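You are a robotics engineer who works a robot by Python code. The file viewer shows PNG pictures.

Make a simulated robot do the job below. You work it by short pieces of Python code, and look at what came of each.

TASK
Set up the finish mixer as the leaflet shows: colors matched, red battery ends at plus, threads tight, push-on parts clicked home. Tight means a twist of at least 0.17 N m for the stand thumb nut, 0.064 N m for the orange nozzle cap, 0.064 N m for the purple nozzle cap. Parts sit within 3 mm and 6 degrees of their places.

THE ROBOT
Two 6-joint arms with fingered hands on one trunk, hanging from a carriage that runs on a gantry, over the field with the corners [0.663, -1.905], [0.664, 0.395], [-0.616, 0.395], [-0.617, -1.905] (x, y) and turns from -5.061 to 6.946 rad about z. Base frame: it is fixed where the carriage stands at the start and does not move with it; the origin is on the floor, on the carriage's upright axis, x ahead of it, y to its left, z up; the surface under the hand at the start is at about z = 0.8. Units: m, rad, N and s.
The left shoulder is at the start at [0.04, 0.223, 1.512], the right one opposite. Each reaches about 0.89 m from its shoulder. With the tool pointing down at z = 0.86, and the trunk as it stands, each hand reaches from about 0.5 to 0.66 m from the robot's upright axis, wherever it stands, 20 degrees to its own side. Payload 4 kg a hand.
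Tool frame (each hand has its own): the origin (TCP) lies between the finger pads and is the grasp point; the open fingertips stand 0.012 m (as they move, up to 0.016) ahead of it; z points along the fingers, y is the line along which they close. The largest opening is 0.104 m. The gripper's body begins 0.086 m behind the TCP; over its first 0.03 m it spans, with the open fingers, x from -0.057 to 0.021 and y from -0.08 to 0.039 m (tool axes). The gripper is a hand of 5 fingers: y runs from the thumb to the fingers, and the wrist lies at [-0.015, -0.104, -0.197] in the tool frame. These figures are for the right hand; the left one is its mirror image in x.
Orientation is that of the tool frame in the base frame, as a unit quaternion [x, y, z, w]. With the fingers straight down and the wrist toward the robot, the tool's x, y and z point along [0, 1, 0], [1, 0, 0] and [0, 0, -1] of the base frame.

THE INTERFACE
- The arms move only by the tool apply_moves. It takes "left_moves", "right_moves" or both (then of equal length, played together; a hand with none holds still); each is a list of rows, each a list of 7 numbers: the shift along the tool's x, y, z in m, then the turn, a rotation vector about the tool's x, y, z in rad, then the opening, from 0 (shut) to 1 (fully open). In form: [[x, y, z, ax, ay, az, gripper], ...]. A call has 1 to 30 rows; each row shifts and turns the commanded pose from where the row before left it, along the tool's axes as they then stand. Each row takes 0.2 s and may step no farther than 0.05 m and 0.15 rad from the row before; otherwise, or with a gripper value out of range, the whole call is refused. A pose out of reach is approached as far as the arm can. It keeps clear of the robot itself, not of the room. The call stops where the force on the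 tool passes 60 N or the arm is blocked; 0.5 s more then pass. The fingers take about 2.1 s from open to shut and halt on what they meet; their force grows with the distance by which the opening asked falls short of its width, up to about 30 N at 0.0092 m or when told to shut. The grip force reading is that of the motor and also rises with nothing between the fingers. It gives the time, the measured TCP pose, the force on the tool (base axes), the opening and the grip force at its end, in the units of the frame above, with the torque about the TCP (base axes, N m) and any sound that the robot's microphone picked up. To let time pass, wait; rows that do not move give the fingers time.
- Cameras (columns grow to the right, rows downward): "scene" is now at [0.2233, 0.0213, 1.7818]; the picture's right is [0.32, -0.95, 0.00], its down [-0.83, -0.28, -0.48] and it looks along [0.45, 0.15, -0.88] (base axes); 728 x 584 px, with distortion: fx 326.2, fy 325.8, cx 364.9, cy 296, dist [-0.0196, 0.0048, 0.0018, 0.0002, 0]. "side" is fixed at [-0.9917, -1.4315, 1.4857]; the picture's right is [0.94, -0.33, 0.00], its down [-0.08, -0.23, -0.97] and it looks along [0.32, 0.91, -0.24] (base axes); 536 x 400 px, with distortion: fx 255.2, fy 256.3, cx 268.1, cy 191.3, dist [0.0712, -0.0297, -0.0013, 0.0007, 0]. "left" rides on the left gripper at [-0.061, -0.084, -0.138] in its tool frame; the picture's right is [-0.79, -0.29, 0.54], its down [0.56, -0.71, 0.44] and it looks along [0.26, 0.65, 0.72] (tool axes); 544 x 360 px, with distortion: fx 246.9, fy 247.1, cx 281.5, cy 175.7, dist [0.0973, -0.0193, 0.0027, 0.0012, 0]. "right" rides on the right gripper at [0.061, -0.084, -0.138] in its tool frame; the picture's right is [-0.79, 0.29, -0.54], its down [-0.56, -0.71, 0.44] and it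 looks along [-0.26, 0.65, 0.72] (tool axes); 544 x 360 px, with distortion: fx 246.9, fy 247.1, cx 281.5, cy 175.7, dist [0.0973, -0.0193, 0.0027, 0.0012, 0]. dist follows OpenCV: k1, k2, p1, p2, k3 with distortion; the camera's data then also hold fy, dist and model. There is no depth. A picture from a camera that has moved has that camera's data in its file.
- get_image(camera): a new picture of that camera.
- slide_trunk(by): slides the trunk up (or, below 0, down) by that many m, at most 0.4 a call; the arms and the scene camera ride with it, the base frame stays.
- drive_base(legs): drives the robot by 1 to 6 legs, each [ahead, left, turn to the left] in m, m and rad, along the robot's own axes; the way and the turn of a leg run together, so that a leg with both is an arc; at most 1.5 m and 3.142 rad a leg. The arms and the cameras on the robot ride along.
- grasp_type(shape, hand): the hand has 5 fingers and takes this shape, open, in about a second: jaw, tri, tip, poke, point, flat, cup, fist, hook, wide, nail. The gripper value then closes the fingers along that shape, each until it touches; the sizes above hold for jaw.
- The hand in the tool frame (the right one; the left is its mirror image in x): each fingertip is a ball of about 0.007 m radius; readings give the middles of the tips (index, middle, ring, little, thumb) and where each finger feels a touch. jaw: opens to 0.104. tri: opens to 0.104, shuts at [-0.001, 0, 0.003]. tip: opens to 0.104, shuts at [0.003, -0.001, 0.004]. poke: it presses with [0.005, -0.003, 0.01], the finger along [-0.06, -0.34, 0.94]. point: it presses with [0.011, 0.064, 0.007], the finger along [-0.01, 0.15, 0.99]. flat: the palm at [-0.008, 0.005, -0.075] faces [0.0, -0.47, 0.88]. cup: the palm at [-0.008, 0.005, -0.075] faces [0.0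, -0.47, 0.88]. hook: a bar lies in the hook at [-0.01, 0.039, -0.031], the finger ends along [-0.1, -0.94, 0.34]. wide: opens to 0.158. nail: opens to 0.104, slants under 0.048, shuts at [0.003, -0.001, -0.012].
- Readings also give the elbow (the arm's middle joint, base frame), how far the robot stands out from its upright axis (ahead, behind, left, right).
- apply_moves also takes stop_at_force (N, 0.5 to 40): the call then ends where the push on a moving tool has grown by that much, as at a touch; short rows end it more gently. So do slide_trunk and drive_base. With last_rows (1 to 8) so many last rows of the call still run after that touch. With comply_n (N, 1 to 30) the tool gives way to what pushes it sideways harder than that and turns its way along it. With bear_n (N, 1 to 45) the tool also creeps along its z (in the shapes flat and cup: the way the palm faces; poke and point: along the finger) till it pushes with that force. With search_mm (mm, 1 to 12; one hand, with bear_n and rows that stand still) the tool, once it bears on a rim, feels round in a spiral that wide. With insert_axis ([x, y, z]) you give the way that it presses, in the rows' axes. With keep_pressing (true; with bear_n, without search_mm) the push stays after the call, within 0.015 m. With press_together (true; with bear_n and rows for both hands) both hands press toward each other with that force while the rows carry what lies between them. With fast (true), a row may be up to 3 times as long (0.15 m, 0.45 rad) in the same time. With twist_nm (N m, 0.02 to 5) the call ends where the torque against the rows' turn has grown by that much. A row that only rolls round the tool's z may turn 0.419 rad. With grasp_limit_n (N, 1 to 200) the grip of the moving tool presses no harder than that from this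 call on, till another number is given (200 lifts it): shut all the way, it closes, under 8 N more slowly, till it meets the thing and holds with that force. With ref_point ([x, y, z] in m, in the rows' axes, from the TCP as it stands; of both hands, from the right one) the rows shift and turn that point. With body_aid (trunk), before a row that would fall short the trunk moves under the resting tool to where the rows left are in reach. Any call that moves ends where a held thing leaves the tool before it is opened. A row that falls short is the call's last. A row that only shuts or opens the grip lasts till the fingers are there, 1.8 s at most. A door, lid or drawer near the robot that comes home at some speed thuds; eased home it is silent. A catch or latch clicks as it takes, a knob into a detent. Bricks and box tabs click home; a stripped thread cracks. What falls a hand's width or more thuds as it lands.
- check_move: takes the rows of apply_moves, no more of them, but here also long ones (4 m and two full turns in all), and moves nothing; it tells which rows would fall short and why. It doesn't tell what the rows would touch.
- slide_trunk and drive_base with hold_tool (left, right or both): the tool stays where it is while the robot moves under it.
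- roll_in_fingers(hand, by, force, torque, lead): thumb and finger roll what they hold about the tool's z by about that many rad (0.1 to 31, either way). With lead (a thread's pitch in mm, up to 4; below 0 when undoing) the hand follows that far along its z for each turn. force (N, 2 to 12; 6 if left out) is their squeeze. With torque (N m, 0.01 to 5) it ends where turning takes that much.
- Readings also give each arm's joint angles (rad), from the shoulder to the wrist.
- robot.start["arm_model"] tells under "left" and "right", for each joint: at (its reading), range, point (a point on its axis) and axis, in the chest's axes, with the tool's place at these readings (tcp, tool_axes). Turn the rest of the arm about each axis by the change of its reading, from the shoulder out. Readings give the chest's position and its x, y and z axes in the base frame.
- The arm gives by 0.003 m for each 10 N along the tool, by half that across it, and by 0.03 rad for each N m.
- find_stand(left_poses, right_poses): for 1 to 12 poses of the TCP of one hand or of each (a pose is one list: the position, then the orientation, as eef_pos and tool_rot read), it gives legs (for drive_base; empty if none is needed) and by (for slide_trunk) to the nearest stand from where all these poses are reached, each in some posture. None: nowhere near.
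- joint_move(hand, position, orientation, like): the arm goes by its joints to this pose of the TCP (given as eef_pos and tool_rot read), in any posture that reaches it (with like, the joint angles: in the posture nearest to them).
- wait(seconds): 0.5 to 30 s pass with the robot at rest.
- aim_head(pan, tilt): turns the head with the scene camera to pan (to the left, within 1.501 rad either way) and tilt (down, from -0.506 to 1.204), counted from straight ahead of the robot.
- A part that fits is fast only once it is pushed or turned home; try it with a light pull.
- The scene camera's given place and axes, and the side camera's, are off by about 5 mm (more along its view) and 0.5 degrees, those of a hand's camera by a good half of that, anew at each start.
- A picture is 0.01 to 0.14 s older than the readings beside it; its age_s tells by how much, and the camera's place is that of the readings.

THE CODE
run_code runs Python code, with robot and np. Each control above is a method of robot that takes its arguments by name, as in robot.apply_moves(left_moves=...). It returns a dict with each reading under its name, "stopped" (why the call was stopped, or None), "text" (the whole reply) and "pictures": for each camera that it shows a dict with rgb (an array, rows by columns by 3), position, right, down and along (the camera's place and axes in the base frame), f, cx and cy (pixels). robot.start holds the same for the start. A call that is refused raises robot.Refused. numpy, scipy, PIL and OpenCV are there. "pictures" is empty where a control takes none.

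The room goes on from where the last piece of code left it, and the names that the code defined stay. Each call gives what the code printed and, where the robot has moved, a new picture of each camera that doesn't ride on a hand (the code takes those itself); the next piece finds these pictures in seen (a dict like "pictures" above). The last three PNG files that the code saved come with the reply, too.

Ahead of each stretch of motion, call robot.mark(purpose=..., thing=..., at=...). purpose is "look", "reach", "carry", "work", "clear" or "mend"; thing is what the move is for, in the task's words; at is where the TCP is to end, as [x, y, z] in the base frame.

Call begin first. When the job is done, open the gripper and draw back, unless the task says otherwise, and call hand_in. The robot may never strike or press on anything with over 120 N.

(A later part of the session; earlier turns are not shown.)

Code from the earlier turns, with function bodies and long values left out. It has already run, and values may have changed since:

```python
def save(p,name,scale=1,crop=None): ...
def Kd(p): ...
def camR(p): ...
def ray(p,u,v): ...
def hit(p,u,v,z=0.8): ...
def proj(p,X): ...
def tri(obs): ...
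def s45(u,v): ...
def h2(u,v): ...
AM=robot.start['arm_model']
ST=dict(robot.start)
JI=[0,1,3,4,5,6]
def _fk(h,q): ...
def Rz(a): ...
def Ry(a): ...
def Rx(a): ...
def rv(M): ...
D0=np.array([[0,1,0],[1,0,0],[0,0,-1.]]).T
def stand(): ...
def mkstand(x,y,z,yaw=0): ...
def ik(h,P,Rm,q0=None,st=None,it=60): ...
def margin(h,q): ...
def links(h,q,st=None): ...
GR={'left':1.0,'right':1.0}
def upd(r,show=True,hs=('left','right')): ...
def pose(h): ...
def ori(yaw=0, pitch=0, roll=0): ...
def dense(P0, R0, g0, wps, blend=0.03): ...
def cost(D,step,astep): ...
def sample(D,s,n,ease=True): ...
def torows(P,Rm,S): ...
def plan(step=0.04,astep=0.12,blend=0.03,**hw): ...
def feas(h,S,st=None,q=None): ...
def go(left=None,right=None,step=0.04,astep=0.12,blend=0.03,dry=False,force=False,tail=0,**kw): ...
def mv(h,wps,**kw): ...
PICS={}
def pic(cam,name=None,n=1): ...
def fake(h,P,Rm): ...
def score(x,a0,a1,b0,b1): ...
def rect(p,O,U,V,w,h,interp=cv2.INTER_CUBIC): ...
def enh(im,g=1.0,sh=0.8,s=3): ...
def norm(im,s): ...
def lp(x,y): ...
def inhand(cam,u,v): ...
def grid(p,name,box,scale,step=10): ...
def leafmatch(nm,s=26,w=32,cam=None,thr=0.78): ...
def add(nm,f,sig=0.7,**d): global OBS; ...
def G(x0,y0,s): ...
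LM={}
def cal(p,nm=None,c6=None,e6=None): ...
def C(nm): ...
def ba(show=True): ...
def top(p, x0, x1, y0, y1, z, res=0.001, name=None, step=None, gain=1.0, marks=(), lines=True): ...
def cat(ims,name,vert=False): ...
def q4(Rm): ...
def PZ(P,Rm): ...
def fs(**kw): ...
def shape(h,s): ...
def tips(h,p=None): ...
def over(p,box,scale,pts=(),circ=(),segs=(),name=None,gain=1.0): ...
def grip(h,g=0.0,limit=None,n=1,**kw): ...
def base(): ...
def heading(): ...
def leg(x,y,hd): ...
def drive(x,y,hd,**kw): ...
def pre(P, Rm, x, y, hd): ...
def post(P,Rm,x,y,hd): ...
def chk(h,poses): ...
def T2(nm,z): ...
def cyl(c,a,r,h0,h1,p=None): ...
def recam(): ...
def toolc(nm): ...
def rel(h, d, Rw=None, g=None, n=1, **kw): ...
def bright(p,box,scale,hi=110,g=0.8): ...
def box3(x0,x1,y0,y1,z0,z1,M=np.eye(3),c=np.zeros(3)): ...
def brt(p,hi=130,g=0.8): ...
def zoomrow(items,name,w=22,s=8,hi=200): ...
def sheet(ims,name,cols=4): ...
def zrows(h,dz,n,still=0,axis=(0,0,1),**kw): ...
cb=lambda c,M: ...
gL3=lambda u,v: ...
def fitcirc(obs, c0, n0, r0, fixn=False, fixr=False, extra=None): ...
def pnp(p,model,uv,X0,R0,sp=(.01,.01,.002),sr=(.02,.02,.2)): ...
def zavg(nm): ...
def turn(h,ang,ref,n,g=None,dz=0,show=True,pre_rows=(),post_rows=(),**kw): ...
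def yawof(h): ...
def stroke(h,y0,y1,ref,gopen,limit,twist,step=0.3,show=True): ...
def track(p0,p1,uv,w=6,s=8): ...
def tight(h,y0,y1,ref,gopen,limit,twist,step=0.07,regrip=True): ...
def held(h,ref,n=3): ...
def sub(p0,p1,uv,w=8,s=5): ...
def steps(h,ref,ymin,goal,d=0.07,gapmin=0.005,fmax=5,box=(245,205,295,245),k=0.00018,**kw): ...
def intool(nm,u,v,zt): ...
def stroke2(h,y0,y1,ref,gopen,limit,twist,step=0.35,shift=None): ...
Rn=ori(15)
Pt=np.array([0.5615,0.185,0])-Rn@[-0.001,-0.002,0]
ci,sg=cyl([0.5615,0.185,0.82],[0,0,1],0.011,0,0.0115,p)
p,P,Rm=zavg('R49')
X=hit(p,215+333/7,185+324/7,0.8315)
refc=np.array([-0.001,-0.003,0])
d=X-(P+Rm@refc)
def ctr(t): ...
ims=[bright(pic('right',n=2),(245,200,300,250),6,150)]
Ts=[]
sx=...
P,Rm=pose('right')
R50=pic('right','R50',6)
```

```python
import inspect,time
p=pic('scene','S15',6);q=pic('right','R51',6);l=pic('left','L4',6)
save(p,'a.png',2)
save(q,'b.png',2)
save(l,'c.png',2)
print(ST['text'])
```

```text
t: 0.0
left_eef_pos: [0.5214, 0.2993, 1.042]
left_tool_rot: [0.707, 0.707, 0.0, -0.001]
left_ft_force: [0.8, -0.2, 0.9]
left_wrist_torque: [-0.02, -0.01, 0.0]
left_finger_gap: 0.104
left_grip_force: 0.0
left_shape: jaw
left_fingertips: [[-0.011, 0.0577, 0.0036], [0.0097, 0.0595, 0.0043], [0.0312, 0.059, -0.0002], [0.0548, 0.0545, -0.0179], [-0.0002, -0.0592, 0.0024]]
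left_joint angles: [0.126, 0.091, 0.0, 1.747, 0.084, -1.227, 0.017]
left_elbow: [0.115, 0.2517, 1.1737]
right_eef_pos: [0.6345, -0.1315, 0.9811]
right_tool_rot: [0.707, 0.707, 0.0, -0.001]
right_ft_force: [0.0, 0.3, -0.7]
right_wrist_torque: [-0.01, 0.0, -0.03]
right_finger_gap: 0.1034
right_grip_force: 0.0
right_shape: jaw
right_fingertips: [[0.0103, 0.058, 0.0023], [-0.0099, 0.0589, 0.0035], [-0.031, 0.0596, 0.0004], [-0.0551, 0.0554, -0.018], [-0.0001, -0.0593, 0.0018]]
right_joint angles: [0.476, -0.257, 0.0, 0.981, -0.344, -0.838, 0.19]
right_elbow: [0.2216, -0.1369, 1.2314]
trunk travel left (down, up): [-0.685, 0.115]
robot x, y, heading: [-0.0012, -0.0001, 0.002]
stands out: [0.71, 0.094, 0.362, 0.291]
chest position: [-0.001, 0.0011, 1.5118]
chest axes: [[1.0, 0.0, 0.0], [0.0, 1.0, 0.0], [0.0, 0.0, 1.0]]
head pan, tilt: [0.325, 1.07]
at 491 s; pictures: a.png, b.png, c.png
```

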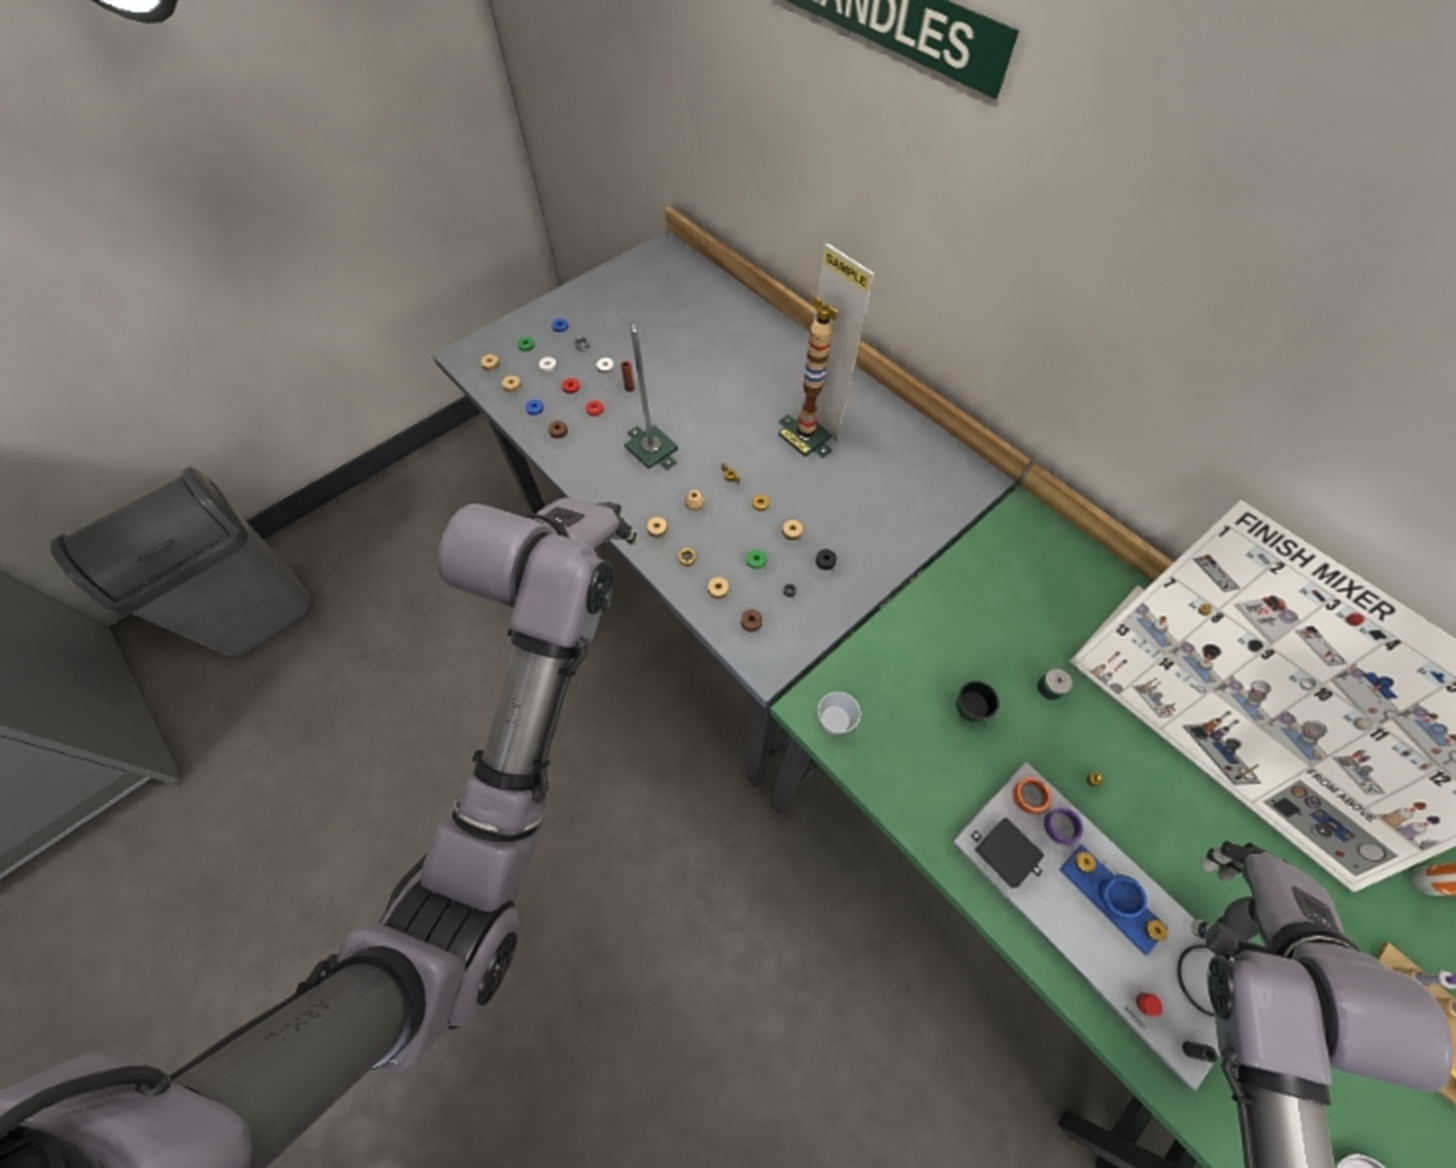

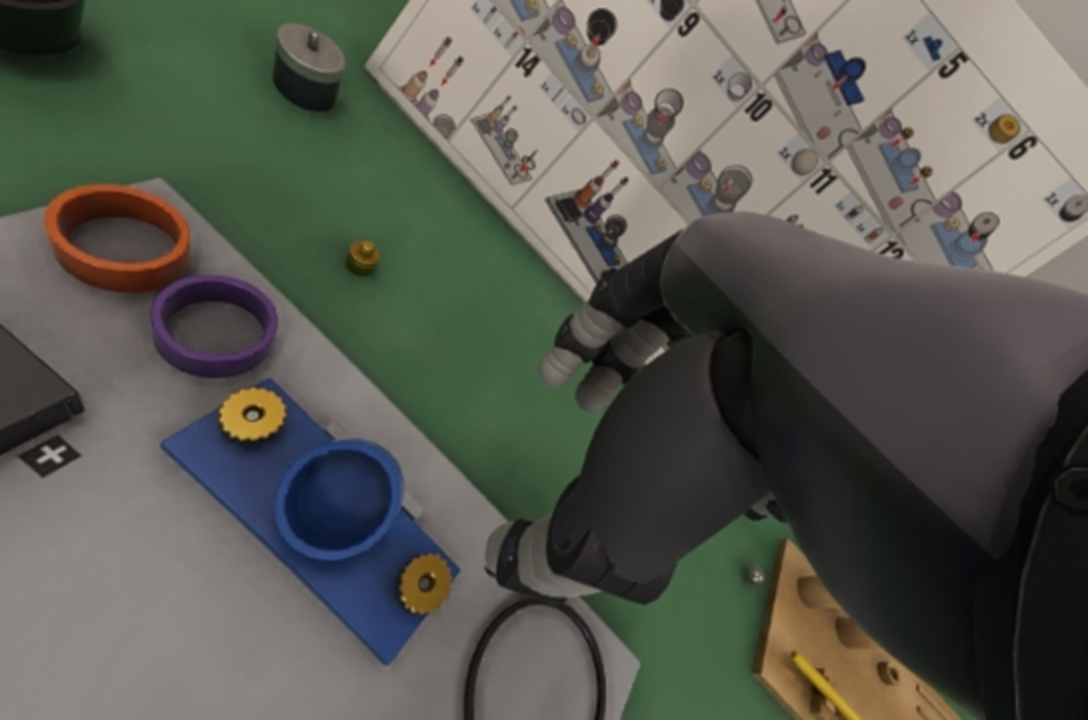

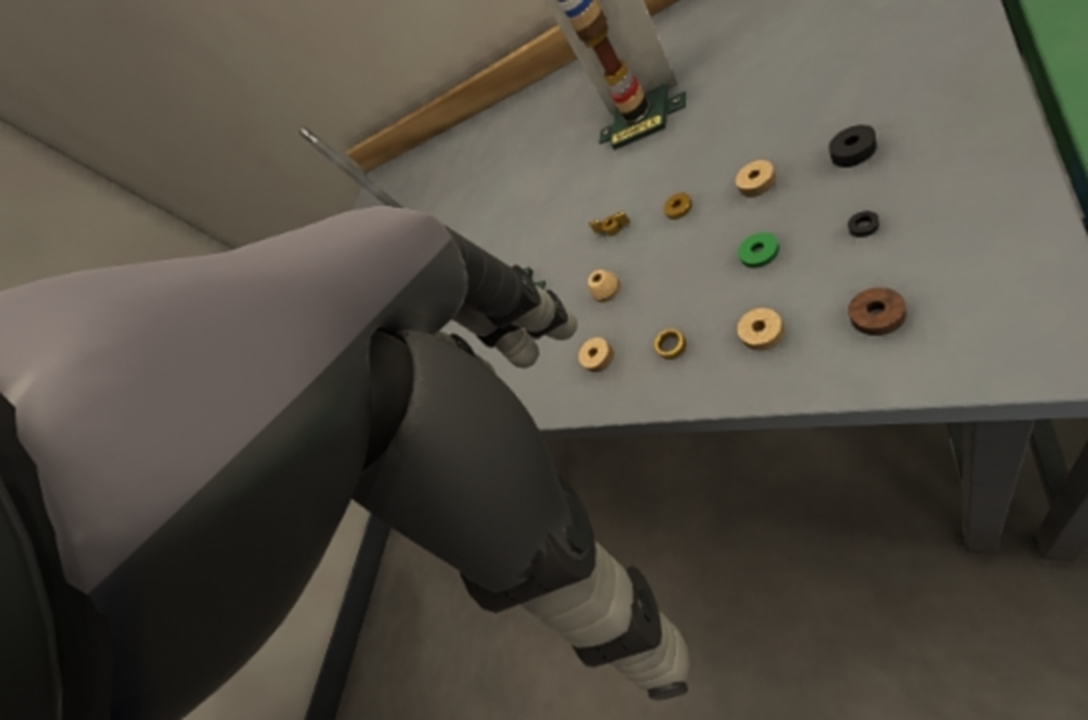

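```python
q=pic('right','R51',12);p=pic('scene','S15',12)
cat([bright(q,(130,5,180,60),10,160),bright(q,(165,112,200,145),16,160)],'a.png')
bright(q,(70,180,240,340),7,170).save('b.png')
cat([bright(p,(510,325,545,360),14,220),bright(p,(535,378,560,403),18,220),bright(p,(470,333,508,371),12,160)],'c.png')
print(ST['robot x, y, heading'],pose('right'))
print({k:np.round(v,4) for k,v in LM.items() if not k.startswith('lf')})
```

```text
[-0.0257, 0.3906, 0.508] (array([0.5827, 0.1988, 0.9195]), array([[-0.2526,  0.9675, -0.0081],
       [ 0.9676,  0.2526, -0.0039],
       [-0.0017, -0.0088, -1.    ]]))
{'Atop': array([ 0.8689, -0.0266,  0.8855]), 'ball': array([ 0.7122, -0.0004,  0.8057]), 'cov1': array([0.7295, 0.1953, 0.8177]), 'cov2': array([0.6945, 0.1538, 0.8169]), 'cov3': array([0.6488, 0.1919, 0.813 ]), 'cov4': array([0.6835, 0.2338, 0.8173]), 'knob': array([0.65  , 0.0094, 0.8156]), 'motsh': array([0.7256, 0.4468, 0.8419]), 'nutA': array([0.6659, 0.3804, 0.8122]), 'nutB': array([0.5105, 0.4563, 0.8123]), 'pFL': array([0.6159, 0.4123, 0.8136]), 'pFR': array([0.6224, 0.0701, 0.8141]), 'pNL': array([0.4655, 0.4093, 0.811 ]), 'pNR': array([0.4719, 0.0657, 0.8106]), 'rkFL': array([ 0.7612, -0.0204,  0.807 ]), 'rkFR': array([ 0.7613, -0.2107,  0.8071]), 'rkNL': array([ 0.6584, -0.0203,  0.8052]), 'rkhole': array([ 0.7343, -0.125 ,  0.8156]), 'spd': array([0.4978, 0.1506, 0.8227]), 'syO': array([ 0.7338, -0.0859,  0.8764]), 'syP': array([ 0.7341, -0.0451,  0.8763]), 'plusL': array([0.4909, 0.3952, 0.8153]), 'plusR': array([0.5174, 0.3194, 0.8153]), 'Btop': array([ 0.7998, -0.1896,  0.8833]), 'rkNR': array([ 0.6574, -0.2102,  0.8088]), 'spdD': array([0.4976, 0.1507, 0.8147]), 'stL': array([0.5653, 0.2907, 0.8287]), 'stLb': array([0.565 , 0.2905, 0.8137]), 'stR': array([0.5672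, 0.1905, 0.8288]), 'stRb': array([0.5667, 0.1903, 0.8141]), 'hL': array([0.5588, 0.6867, 0.806 ]), 'hR': array([0.5457, 0.587 , 0.8068]), 'sc1': array([0.5342, 0.702 , 0.8051]), 'sc2': array([0.5785, 0.6967, 0.8047]), 'sc3': array([0.5627, 0.5738, 0.8017]), 'cvFL': array([0.531 , 0.3872, 0.8335]), 'cvFR': array([0.532 , 0.328 , 0.8336])}
at 491 s; pictures: a.png, b.png, c.png
```

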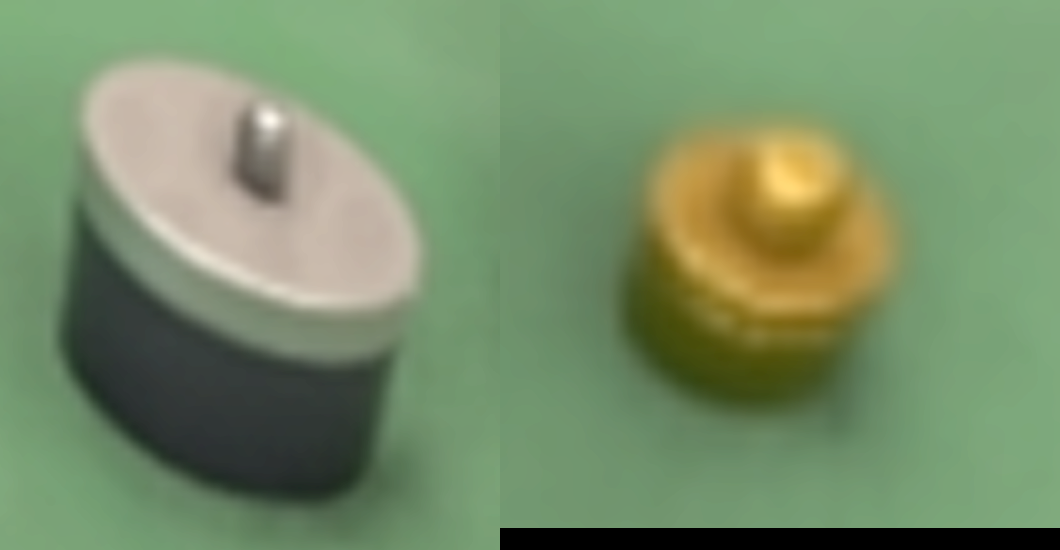

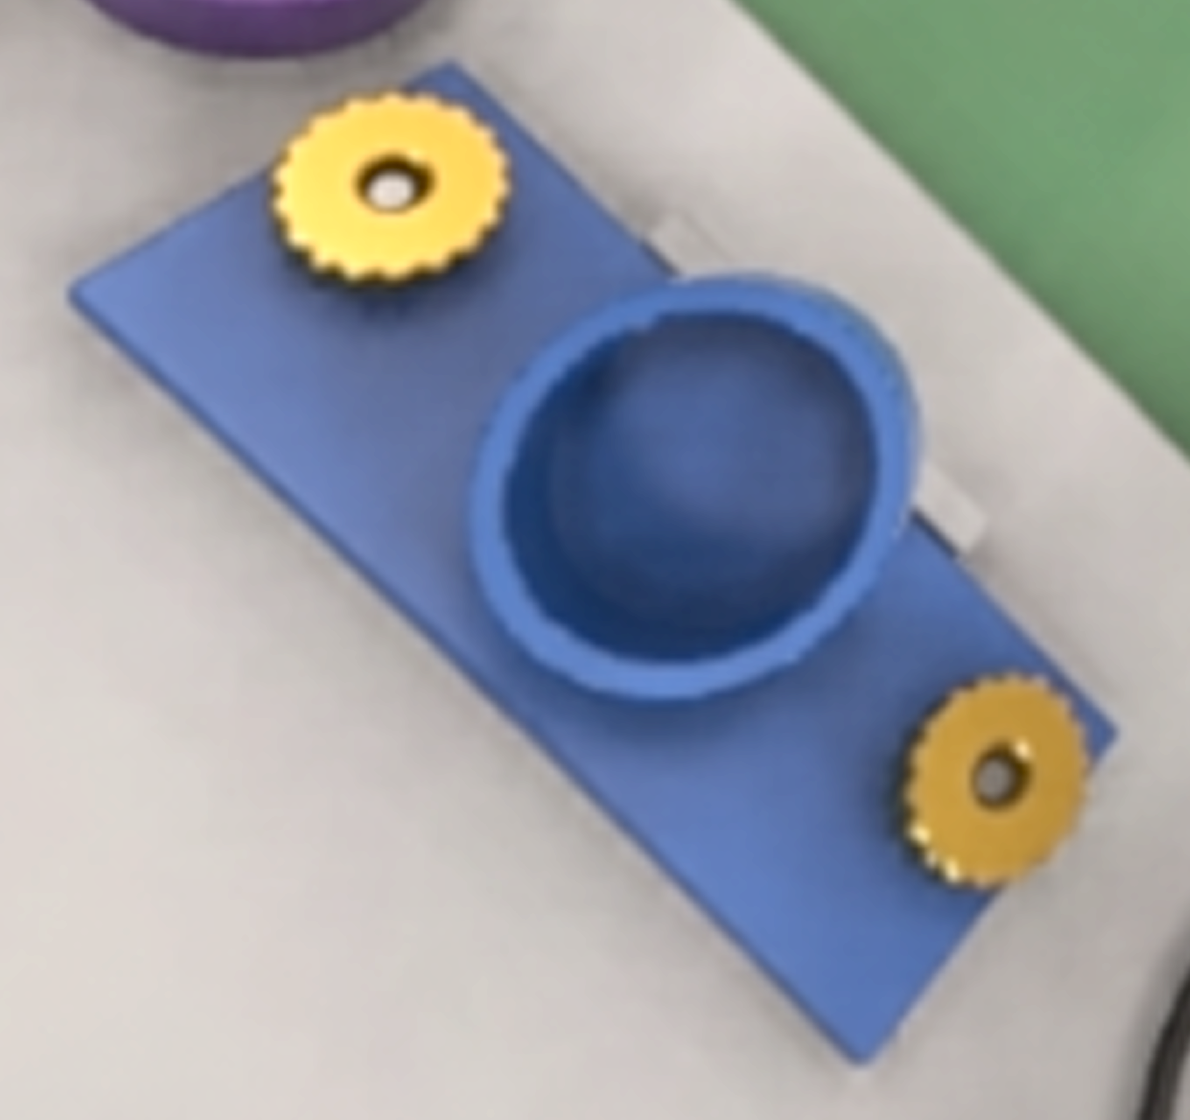

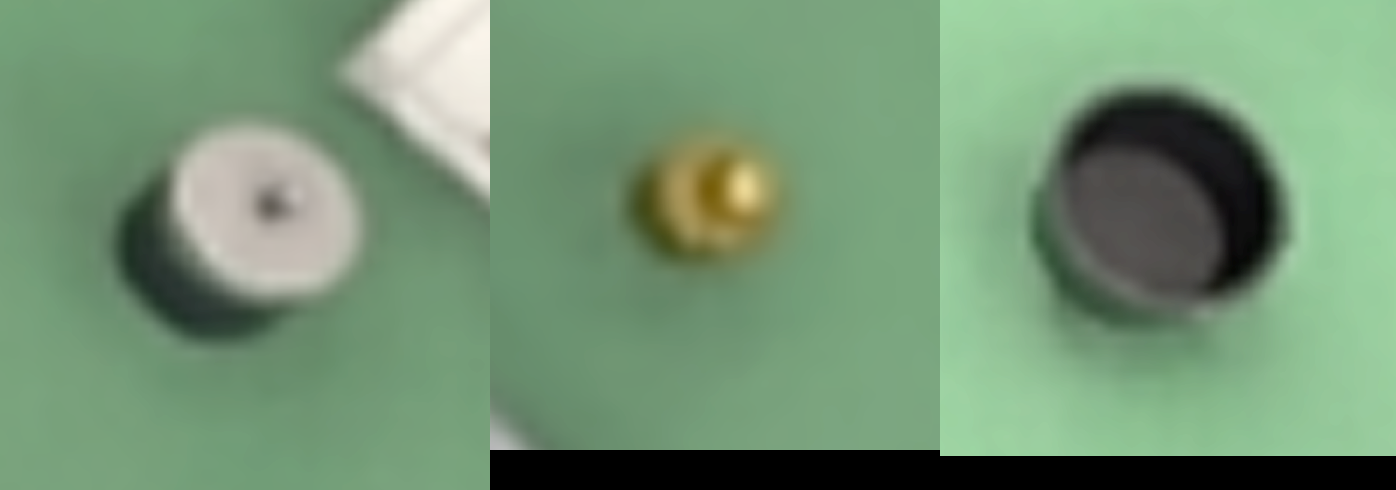

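```python
q=C('R51');p=C('S15')
g=G(130,5,10);gs=G(510,325,14)
mt=[g(*u) for u in [(82,115),(100,75),(160,58),(240,78),(330,125),(395,185),(422,250),(400,295),(335,308),(250,290),(160,232),(100,165)]]
ms=[gs(*u) for u in [(172,190),(195,138),(250,120),(320,145),(360,220),(335,280),(280,299),(205,265)]]
c,n,r=fitcirc([(q,mt),(p,ms)],[0.7256,0.4468,0.834],[0,0,1],0.0175,fixn=True)
mb=[g(*u) for u in [(62,345),(100,405),(170,460),(240,490),(310,498),(355,482)]]
msb=[gs(*u) for u in [(117,250),(140,305),(205,338),(260,328)]]
c2,n,r2=fitcirc([(q,mb),(p,msb)],[0.7256,0.4468,0.80],[0,0,1],r,fixn=True,fixr=True,extra=lambda c_,n_,r_:[(c_[0]-c[0])*3000,(c_[1]-c[1])*3000])
print(tri([(q,*g(268,112)),(p,*gs(292,190))]))
g=G(165,112,16);gs=G(535,378,18)
ct=[g(u-500,v) for u,v in [(648,195),(670,145),(715,127),(870,180),(897,245),(870,298),(800,318),(730,302),(670,255)]]
cs=[gs(u-490,v) for u,v in [(658,195),(675,148),(715,133),(780,195),(762,238),(720,252),(675,235)]]
c3,n,r3=fitcirc([(q,ct),(p,cs)],[0.659,0.331,0.812],[0,0,1],0.008,fixn=True)
print(tri([(q,*g(797-500,170)),(p,*gs(740-490,188))]))
g=G(70,180,7)
so=[g(*u) for u in [(468,520),(482,430),(530,358),(610,302),(720,276),(820,292),(885,345),(915,430),(905,525),(860,608),(790,665),(680,699),(580,682),(500,618)]]
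si=[g(*u) for u in [(502,510),(520,430),(570,368),(640,325),(720,311),(800,328),(855,378),(879,460),(862,540),(810,610),(740,652),(660,664),(570,638),(518,580)]]
co,no,ro=fitcirc([(q,so)],[0.5465,0.2366,0.850],[-.5,0,.866],0.021,fixr=True)
ci,ni,ri=fitcirc([(q,si)],co,no,0.018,extra=lambda c_,n_,r_:[(c_[2]-co[2])*5000])
print(hit(q,*g(392,182),0.8315),hit(q,*g(999,778),0.8315))
for u in [(70,292),(450,61),(1117,735),(860,1064)]: print(hit(q,*g(*u),0.8195))
save(PICS['R38'],'a.png',2)
```

```text
c [0.7289 0.4477 0.8301] n [0. 0. 1.] tilt 0.0 r 0.0183 rms 0.19
c [0.7289 0.4477 0.8011] n [0. 0. 1.] tilt 0.0 r 0.0183 rms 0.18
(array([0.7287, 0.4474, 0.8404]), [0.0007, 0.0007])
c [0.6619 0.3316 0.8114] n [0. 0. 1.] tilt 0.0 r 0.0085 rms 0.17
(array([0.6613, 0.3313, 0.8184]), [0.0001, 0.0001])
c [0.5437 0.2364 0.8616] n [-0.4671 -0.0014  0.8842] tilt 27.8 r 0.0210 rms 0.25
c [0.5431 0.2364 0.8616] n [-0.4721 -0.0234  0.8812] tilt 28.2 r 0.0175 rms 0.11
[0.5533 0.2865 0.8315] [0.5514 0.186  0.8315]
[0.5279 0.2986 0.8195]
[0.5716 0.2979 0.8195]
[0.5682 0.1744 0.8195]
[0.5245 0.1761 0.8195]
at 491 s; pictures: a.png
```

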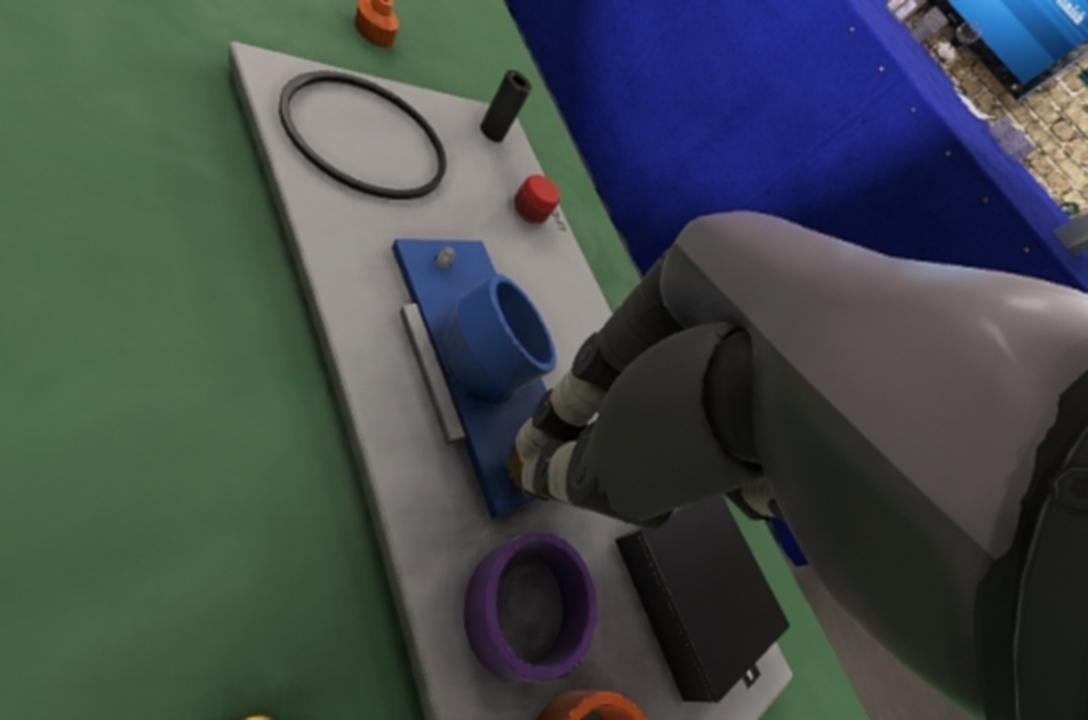

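```python
bright(PICS['R38'],(190,110,290,270),7,170).save('a.png')
q=C('R51')
top(brt(q,170),0.44,0.63,0.04,0.43,0.8145,0.0003,'b.png',lines=False)
```

```text
at 491 s; pictures: a.png, b.png
```

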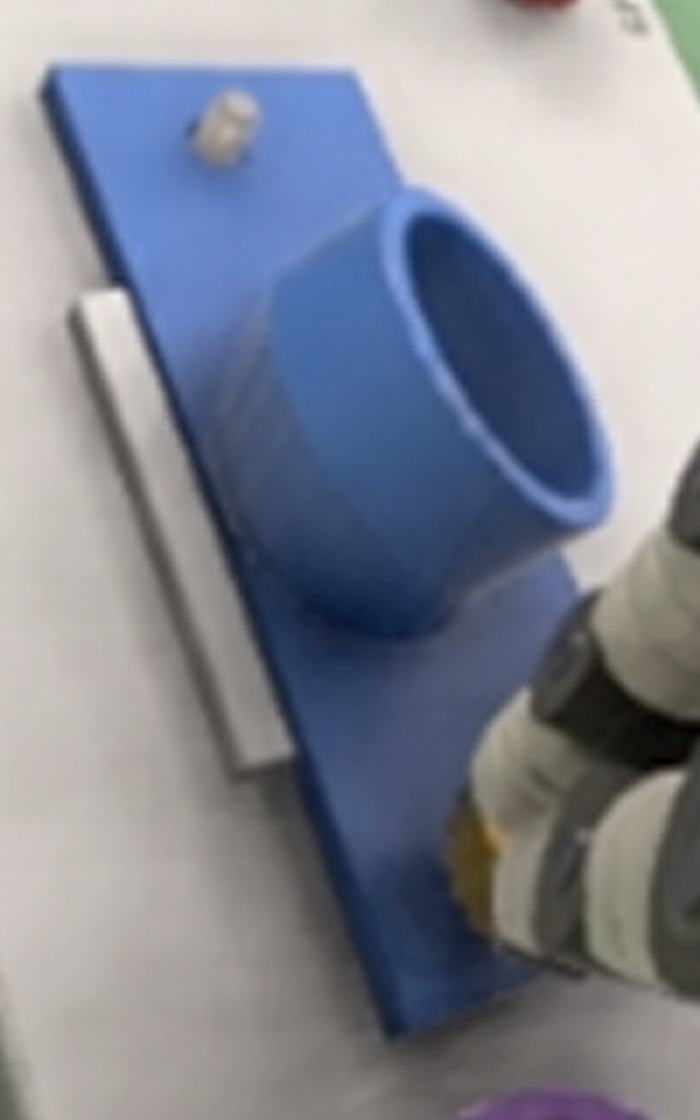

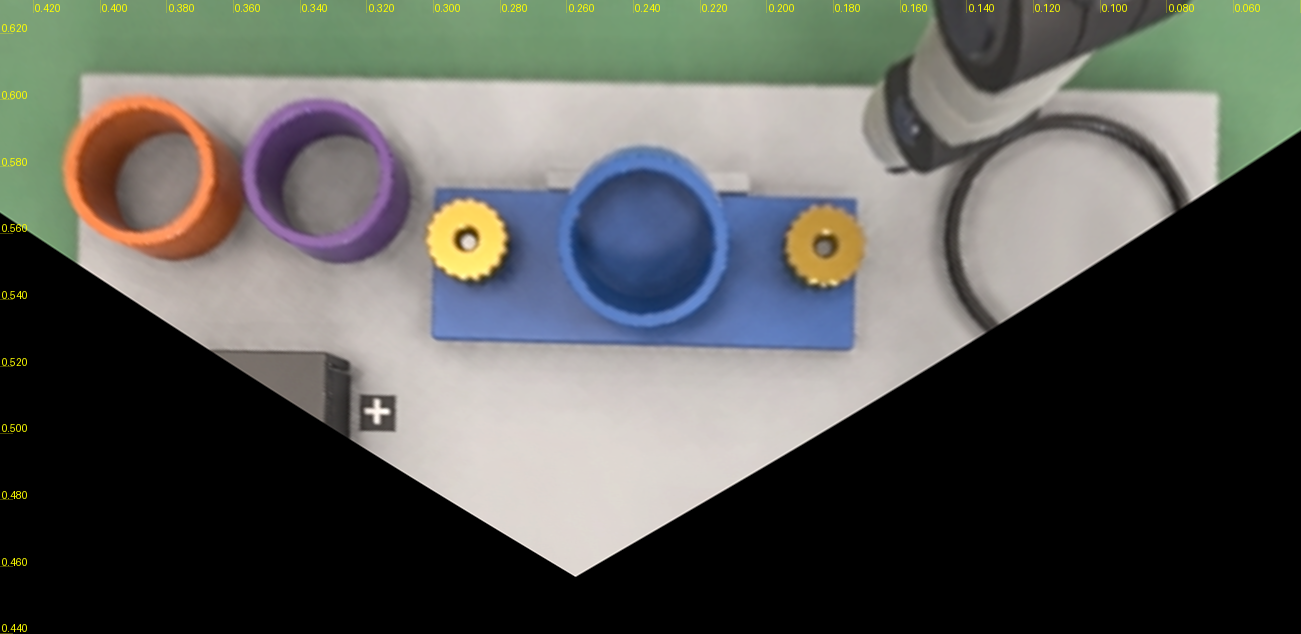

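```python
def incam(p,O,yaw):
    # camera expressed in the plate frame (xy shifted/turned; z stays)
    q=dict(p);M=Rz(-np.radians(yaw));q['position']=M@(np.array(p['position'])-[O[0],O[1],0])
    for k in('right','down','along'): q[k]=M@np.array(p[k])
    return q
PL=dict(O=np.array([0.5524,0.2363,0]),yaw=-1.3)
def W(x,y,z): return PL['O']+Rz(np.radians(PL['yaw']))@np.array([x,y,z],float)
def unW(X): return Rz(-np.radians(PL['yaw']))@(np.array(X)-PL['O'])
q=incam(C('R51'),PL['O'],PL['yaw']);a=incam(C('R38'),[0.5658,0.2406],1.1)
g=G(70,180,7);ga=G(190,110,7)
for u in [(70,292),(450,61),(1117,735),(860,1064)]: print('now',hit(q,*g(*u),0.8195))
for u in [(52,68),(352,70),(408,1033)]: print('old',hit(a,*ga(*u),0.8195))
print('stud',hit(a,*ga(238,108),0.8287),tri([(a,*ga(238,108)),(q,*g(994,778))]))
print(tri([(a,*ga(52,68)),(q,*g(1117,735))]),tri([(a,*ga(352,70)),(q,*g(860,1064))]),tri([(a,*ga(408,1033)),(q,*g(450,61))]))
so2=[ga(*u) for u in [(382,240),(395,195),(415,186),(470,215),(540,295),(590,390),(612,470),(605,515),(575,530),(520,500),(460,425),(405,325)]]
si2=[ga(*u) for u in [(405,245),(420,211),(470,240),(530,312),(575,395),(592,465),(572,498),(525,472),(465,400),(420,315)]]
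co,no,ro=fitcirc([(q,so),(a,so2)],[-.0055,0,0.850],[-.5,0,.866],0.021)
ci,ni,ri=fitcirc([(q,si),(a,si2)],[-.0055,0,0.850],[-.5,0,.866],0.018)
fl=[g(*u) for u in [(550,480),(570,400),(610,350),(575,570),(640,615),(730,620),(800,585)]]
cf,nf,rf=fitcirc([(q,fl)],ci-ni*0.014,ni,ri,fixn=True,fixr=True)
print((cf-ci)@ni)
```

```text
now [-0.0259  0.0617  0.8195]
now [0.0178 0.0621 0.8195]
now [ 0.0172 -0.0616  0.8195]
now [-0.0265 -0.0609  0.8195]
old [ 0.0156 -0.0634  0.8195]
old [-0.0282 -0.0641  0.8195]
old [0.0154 0.0615 0.8195]
stud [-0.0016 -0.0507  0.8287] (array([-0.0002, -0.0497,  0.8307]), [0.0004, 0.0004])
(array([ 0.0167, -0.0613,  0.8217]), [0.0003, 0.0003]) (array([-0.0264, -0.0611,  0.822 ]), [0.001, 0.001]) (array([0.0168, 0.0615, 0.8221]), [0.0001, 0.0001])
c [-0.0062  0.0001  0.8524] n [-0.4943  0.017   0.8692] tilt 29.6 r 0.0220 rms 0.34
c [-0.0066  0.      0.8518] n [-0.5234 -0.0166  0.8519] tilt 31.6 r 0.0185 rms 0.28
c [0.0035 0.0009 0.8277] n [-0.5234 -0.0166  0.8519] tilt 31.6 r 0.0185 rms 0.27
-0.025898186511108937
at 491 s; pictures: none, as the robot has not moved
```

```python
def tilt(yaw,a=30): return Rz(np.radians(PL['yaw']))@Ry(-np.radians(a))@Rz(np.radians(yaw))@D0
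AX=lambda: Rz(np.radians(PL['yaw']))@np.array([-.5,0,.866])
RIM=lambda: W(-0.0057,0,0.850)
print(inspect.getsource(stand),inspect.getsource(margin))
def stp(x,y,hd,z=None):
    c,Cc=stand();return np.array([x,y,c[2] if z is None else z]),Rz(np.radians(hd))
for x,y,hd in [(-0.0257,0.3906,29),(0.02,0.39,29),(-0.06,0.39,20),(0.02,0.39,20),(0.02,0.39,40)]:
    st=stp(x,y,hd);print('stand',x,y,hd)
    for nm,P,Rm in [('motor',[0.729,0.4477,0.828],ori(35)),('coup',[0.662,0.3316,0.813],ori(30)),('hold',[0.62,0.51,0.83],ori(40)),('cup',[0.462,0.622,0.83],ori(50)),('sock',RIM()+AX()*0.01,tilt(20)),('sock',RIM()+AX()*0.10,tilt(20)),('sock',RIM()+AX()*0.10,tilt(0))]:
        q,e=ik('right',P,Rm,None,st,200);print('  ',nm,round(e,4),round(margin('right',q),2),q.round(2))
chk('right',[([0.729,0.4477,0.9],ori(35)),([0.729,0.4477,0.828],ori(35)),([0.729,0.4477,0.9],ori(35)),(RIM()+AX()*0.10,tilt(20)),(RIM()+AX()*0.01,tilt(20))])
```

```text
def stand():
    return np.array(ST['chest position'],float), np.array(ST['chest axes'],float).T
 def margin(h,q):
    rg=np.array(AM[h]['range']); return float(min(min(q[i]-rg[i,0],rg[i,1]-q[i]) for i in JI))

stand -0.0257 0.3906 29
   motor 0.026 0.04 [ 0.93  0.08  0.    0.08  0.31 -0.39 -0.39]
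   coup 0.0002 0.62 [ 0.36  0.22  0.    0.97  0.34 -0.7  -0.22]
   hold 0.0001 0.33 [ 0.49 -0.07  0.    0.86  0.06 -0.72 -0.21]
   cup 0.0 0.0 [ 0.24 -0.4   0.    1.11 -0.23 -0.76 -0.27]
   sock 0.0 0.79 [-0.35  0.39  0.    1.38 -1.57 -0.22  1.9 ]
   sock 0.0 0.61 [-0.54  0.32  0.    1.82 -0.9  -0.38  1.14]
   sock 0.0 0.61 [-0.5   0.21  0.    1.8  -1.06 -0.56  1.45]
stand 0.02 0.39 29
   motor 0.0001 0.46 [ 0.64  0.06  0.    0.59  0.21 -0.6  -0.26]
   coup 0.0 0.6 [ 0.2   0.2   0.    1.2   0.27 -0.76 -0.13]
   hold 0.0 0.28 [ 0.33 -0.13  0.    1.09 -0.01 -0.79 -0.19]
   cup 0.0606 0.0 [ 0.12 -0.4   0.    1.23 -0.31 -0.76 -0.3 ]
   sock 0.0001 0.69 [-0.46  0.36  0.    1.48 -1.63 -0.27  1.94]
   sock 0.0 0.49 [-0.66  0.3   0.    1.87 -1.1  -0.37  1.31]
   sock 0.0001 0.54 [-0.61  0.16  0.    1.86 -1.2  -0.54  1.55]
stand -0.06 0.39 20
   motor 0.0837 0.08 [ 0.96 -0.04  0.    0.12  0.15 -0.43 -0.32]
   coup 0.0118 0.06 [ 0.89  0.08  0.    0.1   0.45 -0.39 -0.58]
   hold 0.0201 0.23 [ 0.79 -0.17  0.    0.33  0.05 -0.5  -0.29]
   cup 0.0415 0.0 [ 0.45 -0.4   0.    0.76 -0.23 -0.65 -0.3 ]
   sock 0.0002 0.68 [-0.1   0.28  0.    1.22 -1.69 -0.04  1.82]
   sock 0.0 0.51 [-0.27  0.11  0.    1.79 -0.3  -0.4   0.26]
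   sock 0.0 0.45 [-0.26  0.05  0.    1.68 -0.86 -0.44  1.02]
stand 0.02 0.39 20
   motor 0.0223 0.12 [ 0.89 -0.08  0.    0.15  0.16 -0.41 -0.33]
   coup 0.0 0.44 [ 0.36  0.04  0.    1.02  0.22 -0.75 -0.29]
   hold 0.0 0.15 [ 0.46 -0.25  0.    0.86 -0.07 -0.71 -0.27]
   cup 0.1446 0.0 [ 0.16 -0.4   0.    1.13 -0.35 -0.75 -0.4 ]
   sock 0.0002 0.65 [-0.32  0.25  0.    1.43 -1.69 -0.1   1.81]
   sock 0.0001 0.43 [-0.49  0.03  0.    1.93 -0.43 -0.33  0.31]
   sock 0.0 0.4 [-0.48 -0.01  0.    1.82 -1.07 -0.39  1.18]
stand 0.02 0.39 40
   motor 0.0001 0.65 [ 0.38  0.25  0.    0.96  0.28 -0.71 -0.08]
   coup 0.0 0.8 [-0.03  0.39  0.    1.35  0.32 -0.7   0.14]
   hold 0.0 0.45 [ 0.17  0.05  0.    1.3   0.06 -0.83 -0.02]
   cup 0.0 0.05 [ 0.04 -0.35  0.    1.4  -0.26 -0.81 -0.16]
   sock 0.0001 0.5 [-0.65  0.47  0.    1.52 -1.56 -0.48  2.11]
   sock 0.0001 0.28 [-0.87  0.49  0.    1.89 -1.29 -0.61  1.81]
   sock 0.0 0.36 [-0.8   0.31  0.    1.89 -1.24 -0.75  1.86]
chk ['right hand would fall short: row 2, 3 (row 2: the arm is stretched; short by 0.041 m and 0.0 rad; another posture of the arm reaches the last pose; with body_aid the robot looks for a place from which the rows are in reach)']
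at 491 s; pictures: scene, side
```

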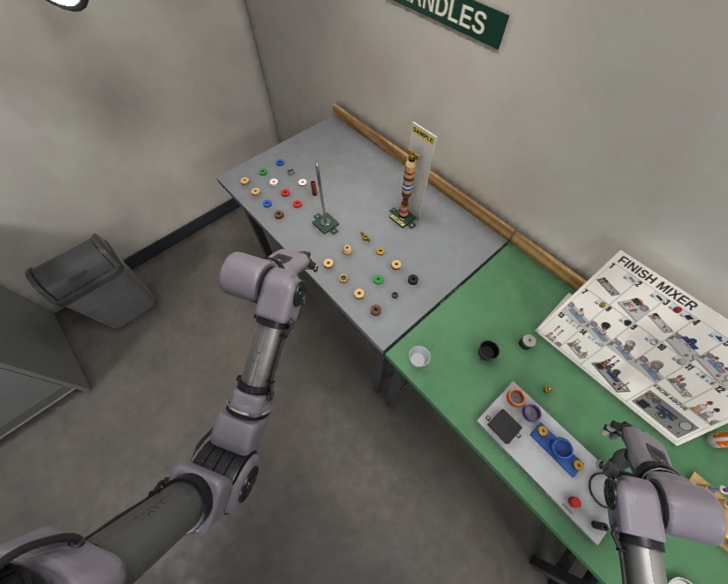

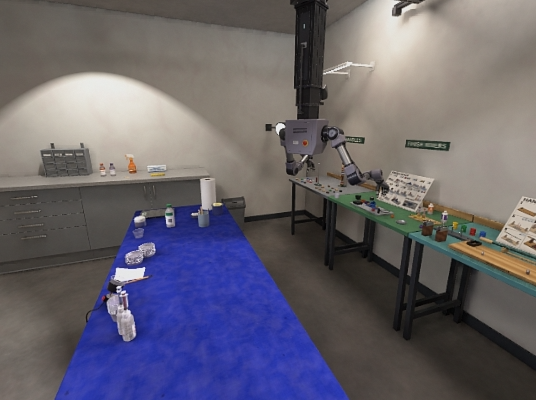

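```python
print(AM['right']['range'],JI)
import itertools
t0=time.time();res=[]
qd=np.array([0.3,0.1,0,1.1,0.1,-0.8,-0.1])
for x,hd,z in itertools.product([-0.02,0.03,0.08,0.13],[30,40,50,60],[1.42,1.34,1.28]):
    st=stp(x,0.39,hd,z);row=[]
    for P,yw in [([0.729,0.4477,0.828],hd),([0.62,0.51,0.83],hd+10),([0.462,0.622,0.83],hd+30)]:
        q,e=ik('right',P,ori(yw),qd,st,60);row.append(round(margin('right',q),2) if e<0.001 else -1)
    best=[]
    for yw in(0,30,60,90):
        q=qd;m=9;s=9;ok=True
        for d in(0.12,0.01):
            q,e=ik('right',RIM()+AX()*d,tilt(yw),q,st,80);m=min(m,margin('right',q));s=min(s,abs(q[5]));ok&=e<0.001
        best.append((round(m,2),round(s,2),round(q[4],1)) if ok else None)
    if min(row[:2])>0.1: print(x,hd,z,row,best)
print(time.time()-t0)
```

```text
[[-1.15192, 2.96706], [-0.40143, 2.56563], [0.0, 0.0], [0.03491, 2.51327], [-2.86234, 2.86234], [-2.00713, 2.00713], [-3.00197, 3.00197]] [0, 1, 3, 4, 5, 6]
-0.02 30 1.34 [0.5, 0.32, -1] [(0.32, np.float64(0.58), np.float64(-1.0)), (0.29, np.float64(0.34), np.float64(-0.6)), None, None]
-0.02 30 1.28 [0.51, 0.31, -1] [(0.13, np.float64(0.73), np.float64(-0.7)), (0.15, np.float64(0.52), np.float64(-0.4)), None, None]
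-0.02 40 1.42 [0.59, 0.54, 0.21] [(0.39, np.float64(0.62), np.float64(-1.3)), (0.26, np.float64(0.35), np.float64(-1.6)), (0.11, np.float64(0.08), np.float64(-2.4)), None]
-0.02 40 1.34 [0.73, 0.57, 0.16] [(0.3, np.float64(0.76), np.float64(-1.0)), None, None, None]
-0.02 40 1.28 [0.77, 0.59, 0.13] [(0.1, np.float64(0.91), np.float64(-0.8)), None, None, None]
-0.02 50 1.42 [0.84, 0.77, 0.41] [(0.19, np.float64(0.78), np.float64(-1.3)), (0.01, np.float64(0.55), np.float64(-1.5)), None, None]
-0.02 50 1.34 [1.01, 0.86, 0.41] [None, None, None, None]
-0.02 50 1.28 [0.99, 0.75, 0.41] [None, None, None, None]
-0.02 60 1.42 [0.95, 1.02, 0.64] [(0.0, np.float64(0.92), np.float64(-1.2)), None, None, None]
-0.02 60 1.34 [1.05, 0.83, 0.64] [None, None, None, None]
-0.02 60 1.28 [0.9, 0.67, 0.48] [None, None, None, None]
0.03 30 1.42 [0.45, 0.28, -1] [(0.46, np.float64(0.49), np.float64(-1.5)), (0.39, np.float64(0.2), np.float64(-1.7)), (0.36, np.float64(0.28), np.float64(0.4)), (0.27, np.float64(0.52), np.float64(0.9))]
0.03 30 1.34 [0.46, 0.25, -1] [(0.26, np.float64(0.58), np.float64(-1.1)), (0.23, np.float64(0.32), np.float64(-0.8)), None, None]
0.03 30 1.28 [0.47, 0.23, -1] [(0.05, np.float64(0.7), np.float64(-0.9)), (0.06, np.float64(0.5), np.float64(-0.6)), None, None]
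0.03 40 1.42 [0.66, 0.48, 0.11] [(0.29, np.float64(0.66), np.float64(-1.4)), (0.17, np.float64(0.41), np.float64(-1.7)), (0.04, np.float64(0.16), np.float64(-2.1)), None]
0.03 40 1.34 [0.71, 0.5, 0.04] [(0.21, np.float64(0.76), np.float64(-1.1)), None, None, None]
0.03 40 1.28 [0.75, 0.51, -1] [(0.04, np.float64(0.9), np.float64(-1.0)), None, None, None]
0.03 50 1.42 [0.89, 0.71, 0.31] [(0.12, np.float64(0.82), np.float64(-1.4)), None, None, None]
0.03 50 1.34 [1.01, 0.76, 0.28] [None, None, None, None]
0.03 50 1.28 [0.86, 0.6, 0.25] [None, None, None, None]
0.03 60 1.42 [1.03, 0.93, 0.53] [None, None, None, None]
0.03 60 1.34 [0.85, 0.68, 0.55] [None, None, None, None]
0.03 60 1.28 [0.63, 0.52, 0.38] [None, None, None, None]
0.08 30 1.42 [0.41, 0.21, -1] [(0.33, np.float64(0.51), np.float64(-1.6)), (0.26, np.float64(0.25), np.float64(-1.8)), (0.25, np.float64(0.24), np.float64(0.3)), (0.2, np.float64(0.51), np.float64(0.8))]
0.08 30 1.34 [0.41, 0.16, -1] [(0.22, np.float64(0.56), np.float64(-1.2)), (0.18, np.float64(0.31), np.float64(-1.1)), None, None]
0.08 30 1.28 [0.41, 0.13, -1] [None, None, None, None]
0.08 40 1.42 [0.62, 0.41, 0.0] [(0.19, np.float64(0.68), np.float64(-1.5)), (0.08, np.float64(0.45), np.float64(-1.7)), None, None]
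0.08 40 1.34 [0.67, 0.41, -1] [(0.1, np.float64(0.75), np.float64(-1.3)), None, None, None]
0.08 40 1.28 [0.71, 0.41, -1] [(0.01, np.float64(0.85), np.float64(-1.1)), None, None, None]
0.08 50 1.42 [0.86, 0.64, 0.19] [(0.05, np.float64(0.83), np.float64(-1.5)), None, None, None]
0.08 50 1.34 [0.85, 0.63, 0.12] [None, None, None, None]
0.08 50 1.28 [0.68, 0.47, 0.07] [None, None, None, None]
0.08 60 1.42 [0.87, 0.81, 0.4] [None, None, None, None]
0.08 60 1.34 [0.69, 0.55, 0.39] [None, None, None, None]
0.08 60 1.28 [0.35, 0.39, 0.31] [None, None, None, None]
0.13 30 1.42 [0.36, 0.13, -1] [(0.2, np.float64(0.51), np.float64(-1.7)), (0.14, np.float64(0.3), np.float64(-2.0)), (0.14, np.float64(0.19), np.float64(0.3)), (0.12, np.float64(0.51), np.float64(0.7))]
0.13 40 1.42 [0.57, 0.32, -1] [(0.09, np.float64(0.69), np.float64(-1.7)), (0.0, np.float64(0.49), np.float64(-1.9)), None, None]
0.13 40 1.34 [0.61, 0.3, -1] [None, None, None, None]
0.13 40 1.28 [0.65, 0.28, -1] [None, None, None, None]
0.13 50 1.42 [0.81, 0.54, 0.06] [None, None, None, None]
0.13 50 1.34 [0.7, 0.52, -1] [None, None, None, None]
0.13 50 1.28 [0.53, 0.35, -1] [None, None, None, None]
0.13 60 1.42 [0.76, 0.71, 0.25] [None, None, None, None]
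0.13 60 1.34 [0.57, 0.45, 0.2] [None, None, None, None]
24.174928426742554
at 491 s; pictures: none, as the robot has not moved
```

```python
print(ST['right_fingertips'],ST['right_finger_gap'],GR)
S_=(-0.02,0.39,40)
chk('right',[pre(P,Rm,*S_) for P,Rm in [([0.729,0.4477,0.89],ori(35)),([0.729,0.4477,0.828],ori(35)),([0.729,0.4477,0.9],ori(35)),(RIM()+AX()*0.12,tilt(0)),(RIM()+AX()*0.01,tilt(0))]])
chk('right',[pre(P,Rm,*S_) for P,Rm in [([0.62,0.51,0.89],ori(45)),([0.62,0.51,0.828],ori(45)),([0.462,0.622,0.9],ori(60)),([0.462,0.622,0.83],ori(60))]])
print(pre([0.729,0.4477,0.89],ori(35),*S_)[0],post(*pose('right'),*S_)[0])
for yw in(0,10,-15):
    f=fake('right',RIM()+AX()*0.045,tilt(yw));print(yw,proj(f,[RIM(),RIM()+AX()*0.02,RIM()+AX()*0.045,W(0,0.05,0.83),W(0,-.05,0.83)]).round())
```

```text
[[0.0089, 0.0338, 0.0041], [-0.0101, 0.0338, 0.0045], [-0.0264, -0.0072, -0.0548], [-0.0417, -0.0094, -0.0619], [0.0008, -0.0347, 0.0029]] 0.0537 {'left': 1.0, 'right': 0.52}
chk ok
chk ["right hand would fall short: row 3, 4 (row 3: the arm would meet the robot's body; short by 0.038 m and 0.052 rad; another posture of the arm reaches the last pose; with body_aid the robot looks for a place from which the rows are in reach)"]
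[0.7208 0.3065 0.89  ] [0.6136 0.316  0.9195]
0 [[248. 243.]
 [260. 236.]
 [278. 226.]
 [183. 224.]
 [282. 281.]]
10 [[248. 243.]
 [260. 236.]
 [278. 226.]
 [188. 215.]
 [278. 290.]]
-15 [[248. 243.]
 [260. 236.]
 [278. 226.]
 [177. 240.]
 [286. 267.]]
at 491 s; pictures: scene, side
```

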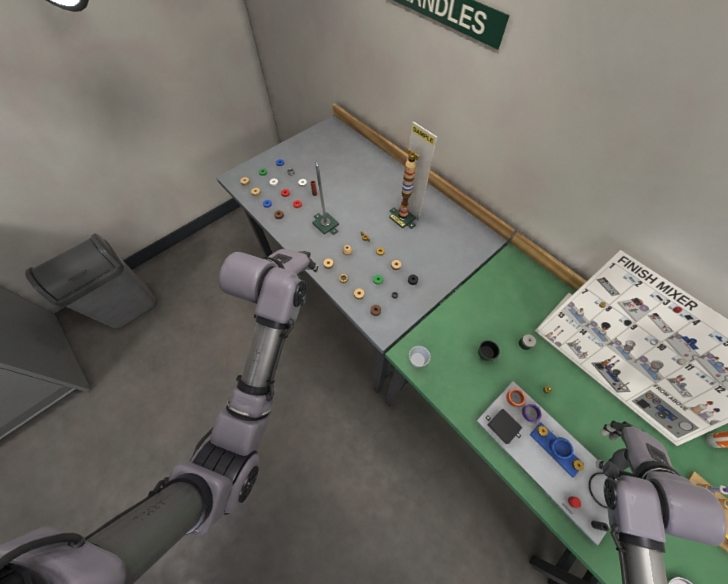

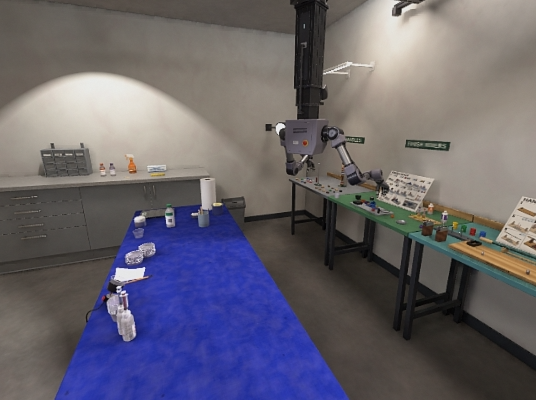

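```python
robot.mark(purpose='reach',thing='motor',at=[0.728,0.4475,0.829])
drive(-0.02,0.39,40)
mv('right',[([0.722,0.442,0.90],ori(35),0.56),([0.728,0.447,0.868],ori(35),0.56)])
p=pic('right','R52',6);pic('scene','S16',6)
q=C('R52');ci,sg=cyl([0.7289,0.4477,0.80],[0,0,1],0.018,0,0.030,q)
over(brt(q,170),(180,170,340,300),7,circ=ci,segs=sg,pts=[[0.7289,0.4477,0.84]],name='a.png');save(p,'b.png',2)
```

```text
t 492.0 stopped: None | 
  left P [0.2171 0.9481 1.0309] rot [-0.2  0.2 40.3] F [-0.3, 0.1, -0.4] T [0.03, 0.02, -0.03] gap 0.104 grip 0.1
  right P [0.6139 0.315  0.919 ] rot [-0.3  0.5 25.4] F [-0.2, 1.3, 0.8] T [-0.01, 0.01, -0.03] gap 0.0537 grip 0.2
  base [-0.0157, 0.3883, 0.694] 0.6971069691111782
t 493.6 stopped: None | right joints allow a turn about the tool's z of: [1.222, -0.524]
  right P [0.7269 0.449  0.869 ] rot [ 0.2  0.1 35.1] F [-0.1, -0.7, 0.3] T [0.0, -0.01, 0.02] gap 0.0574 grip 0.0
at 494 s; pictures: scene, side, a.png, b.png
```

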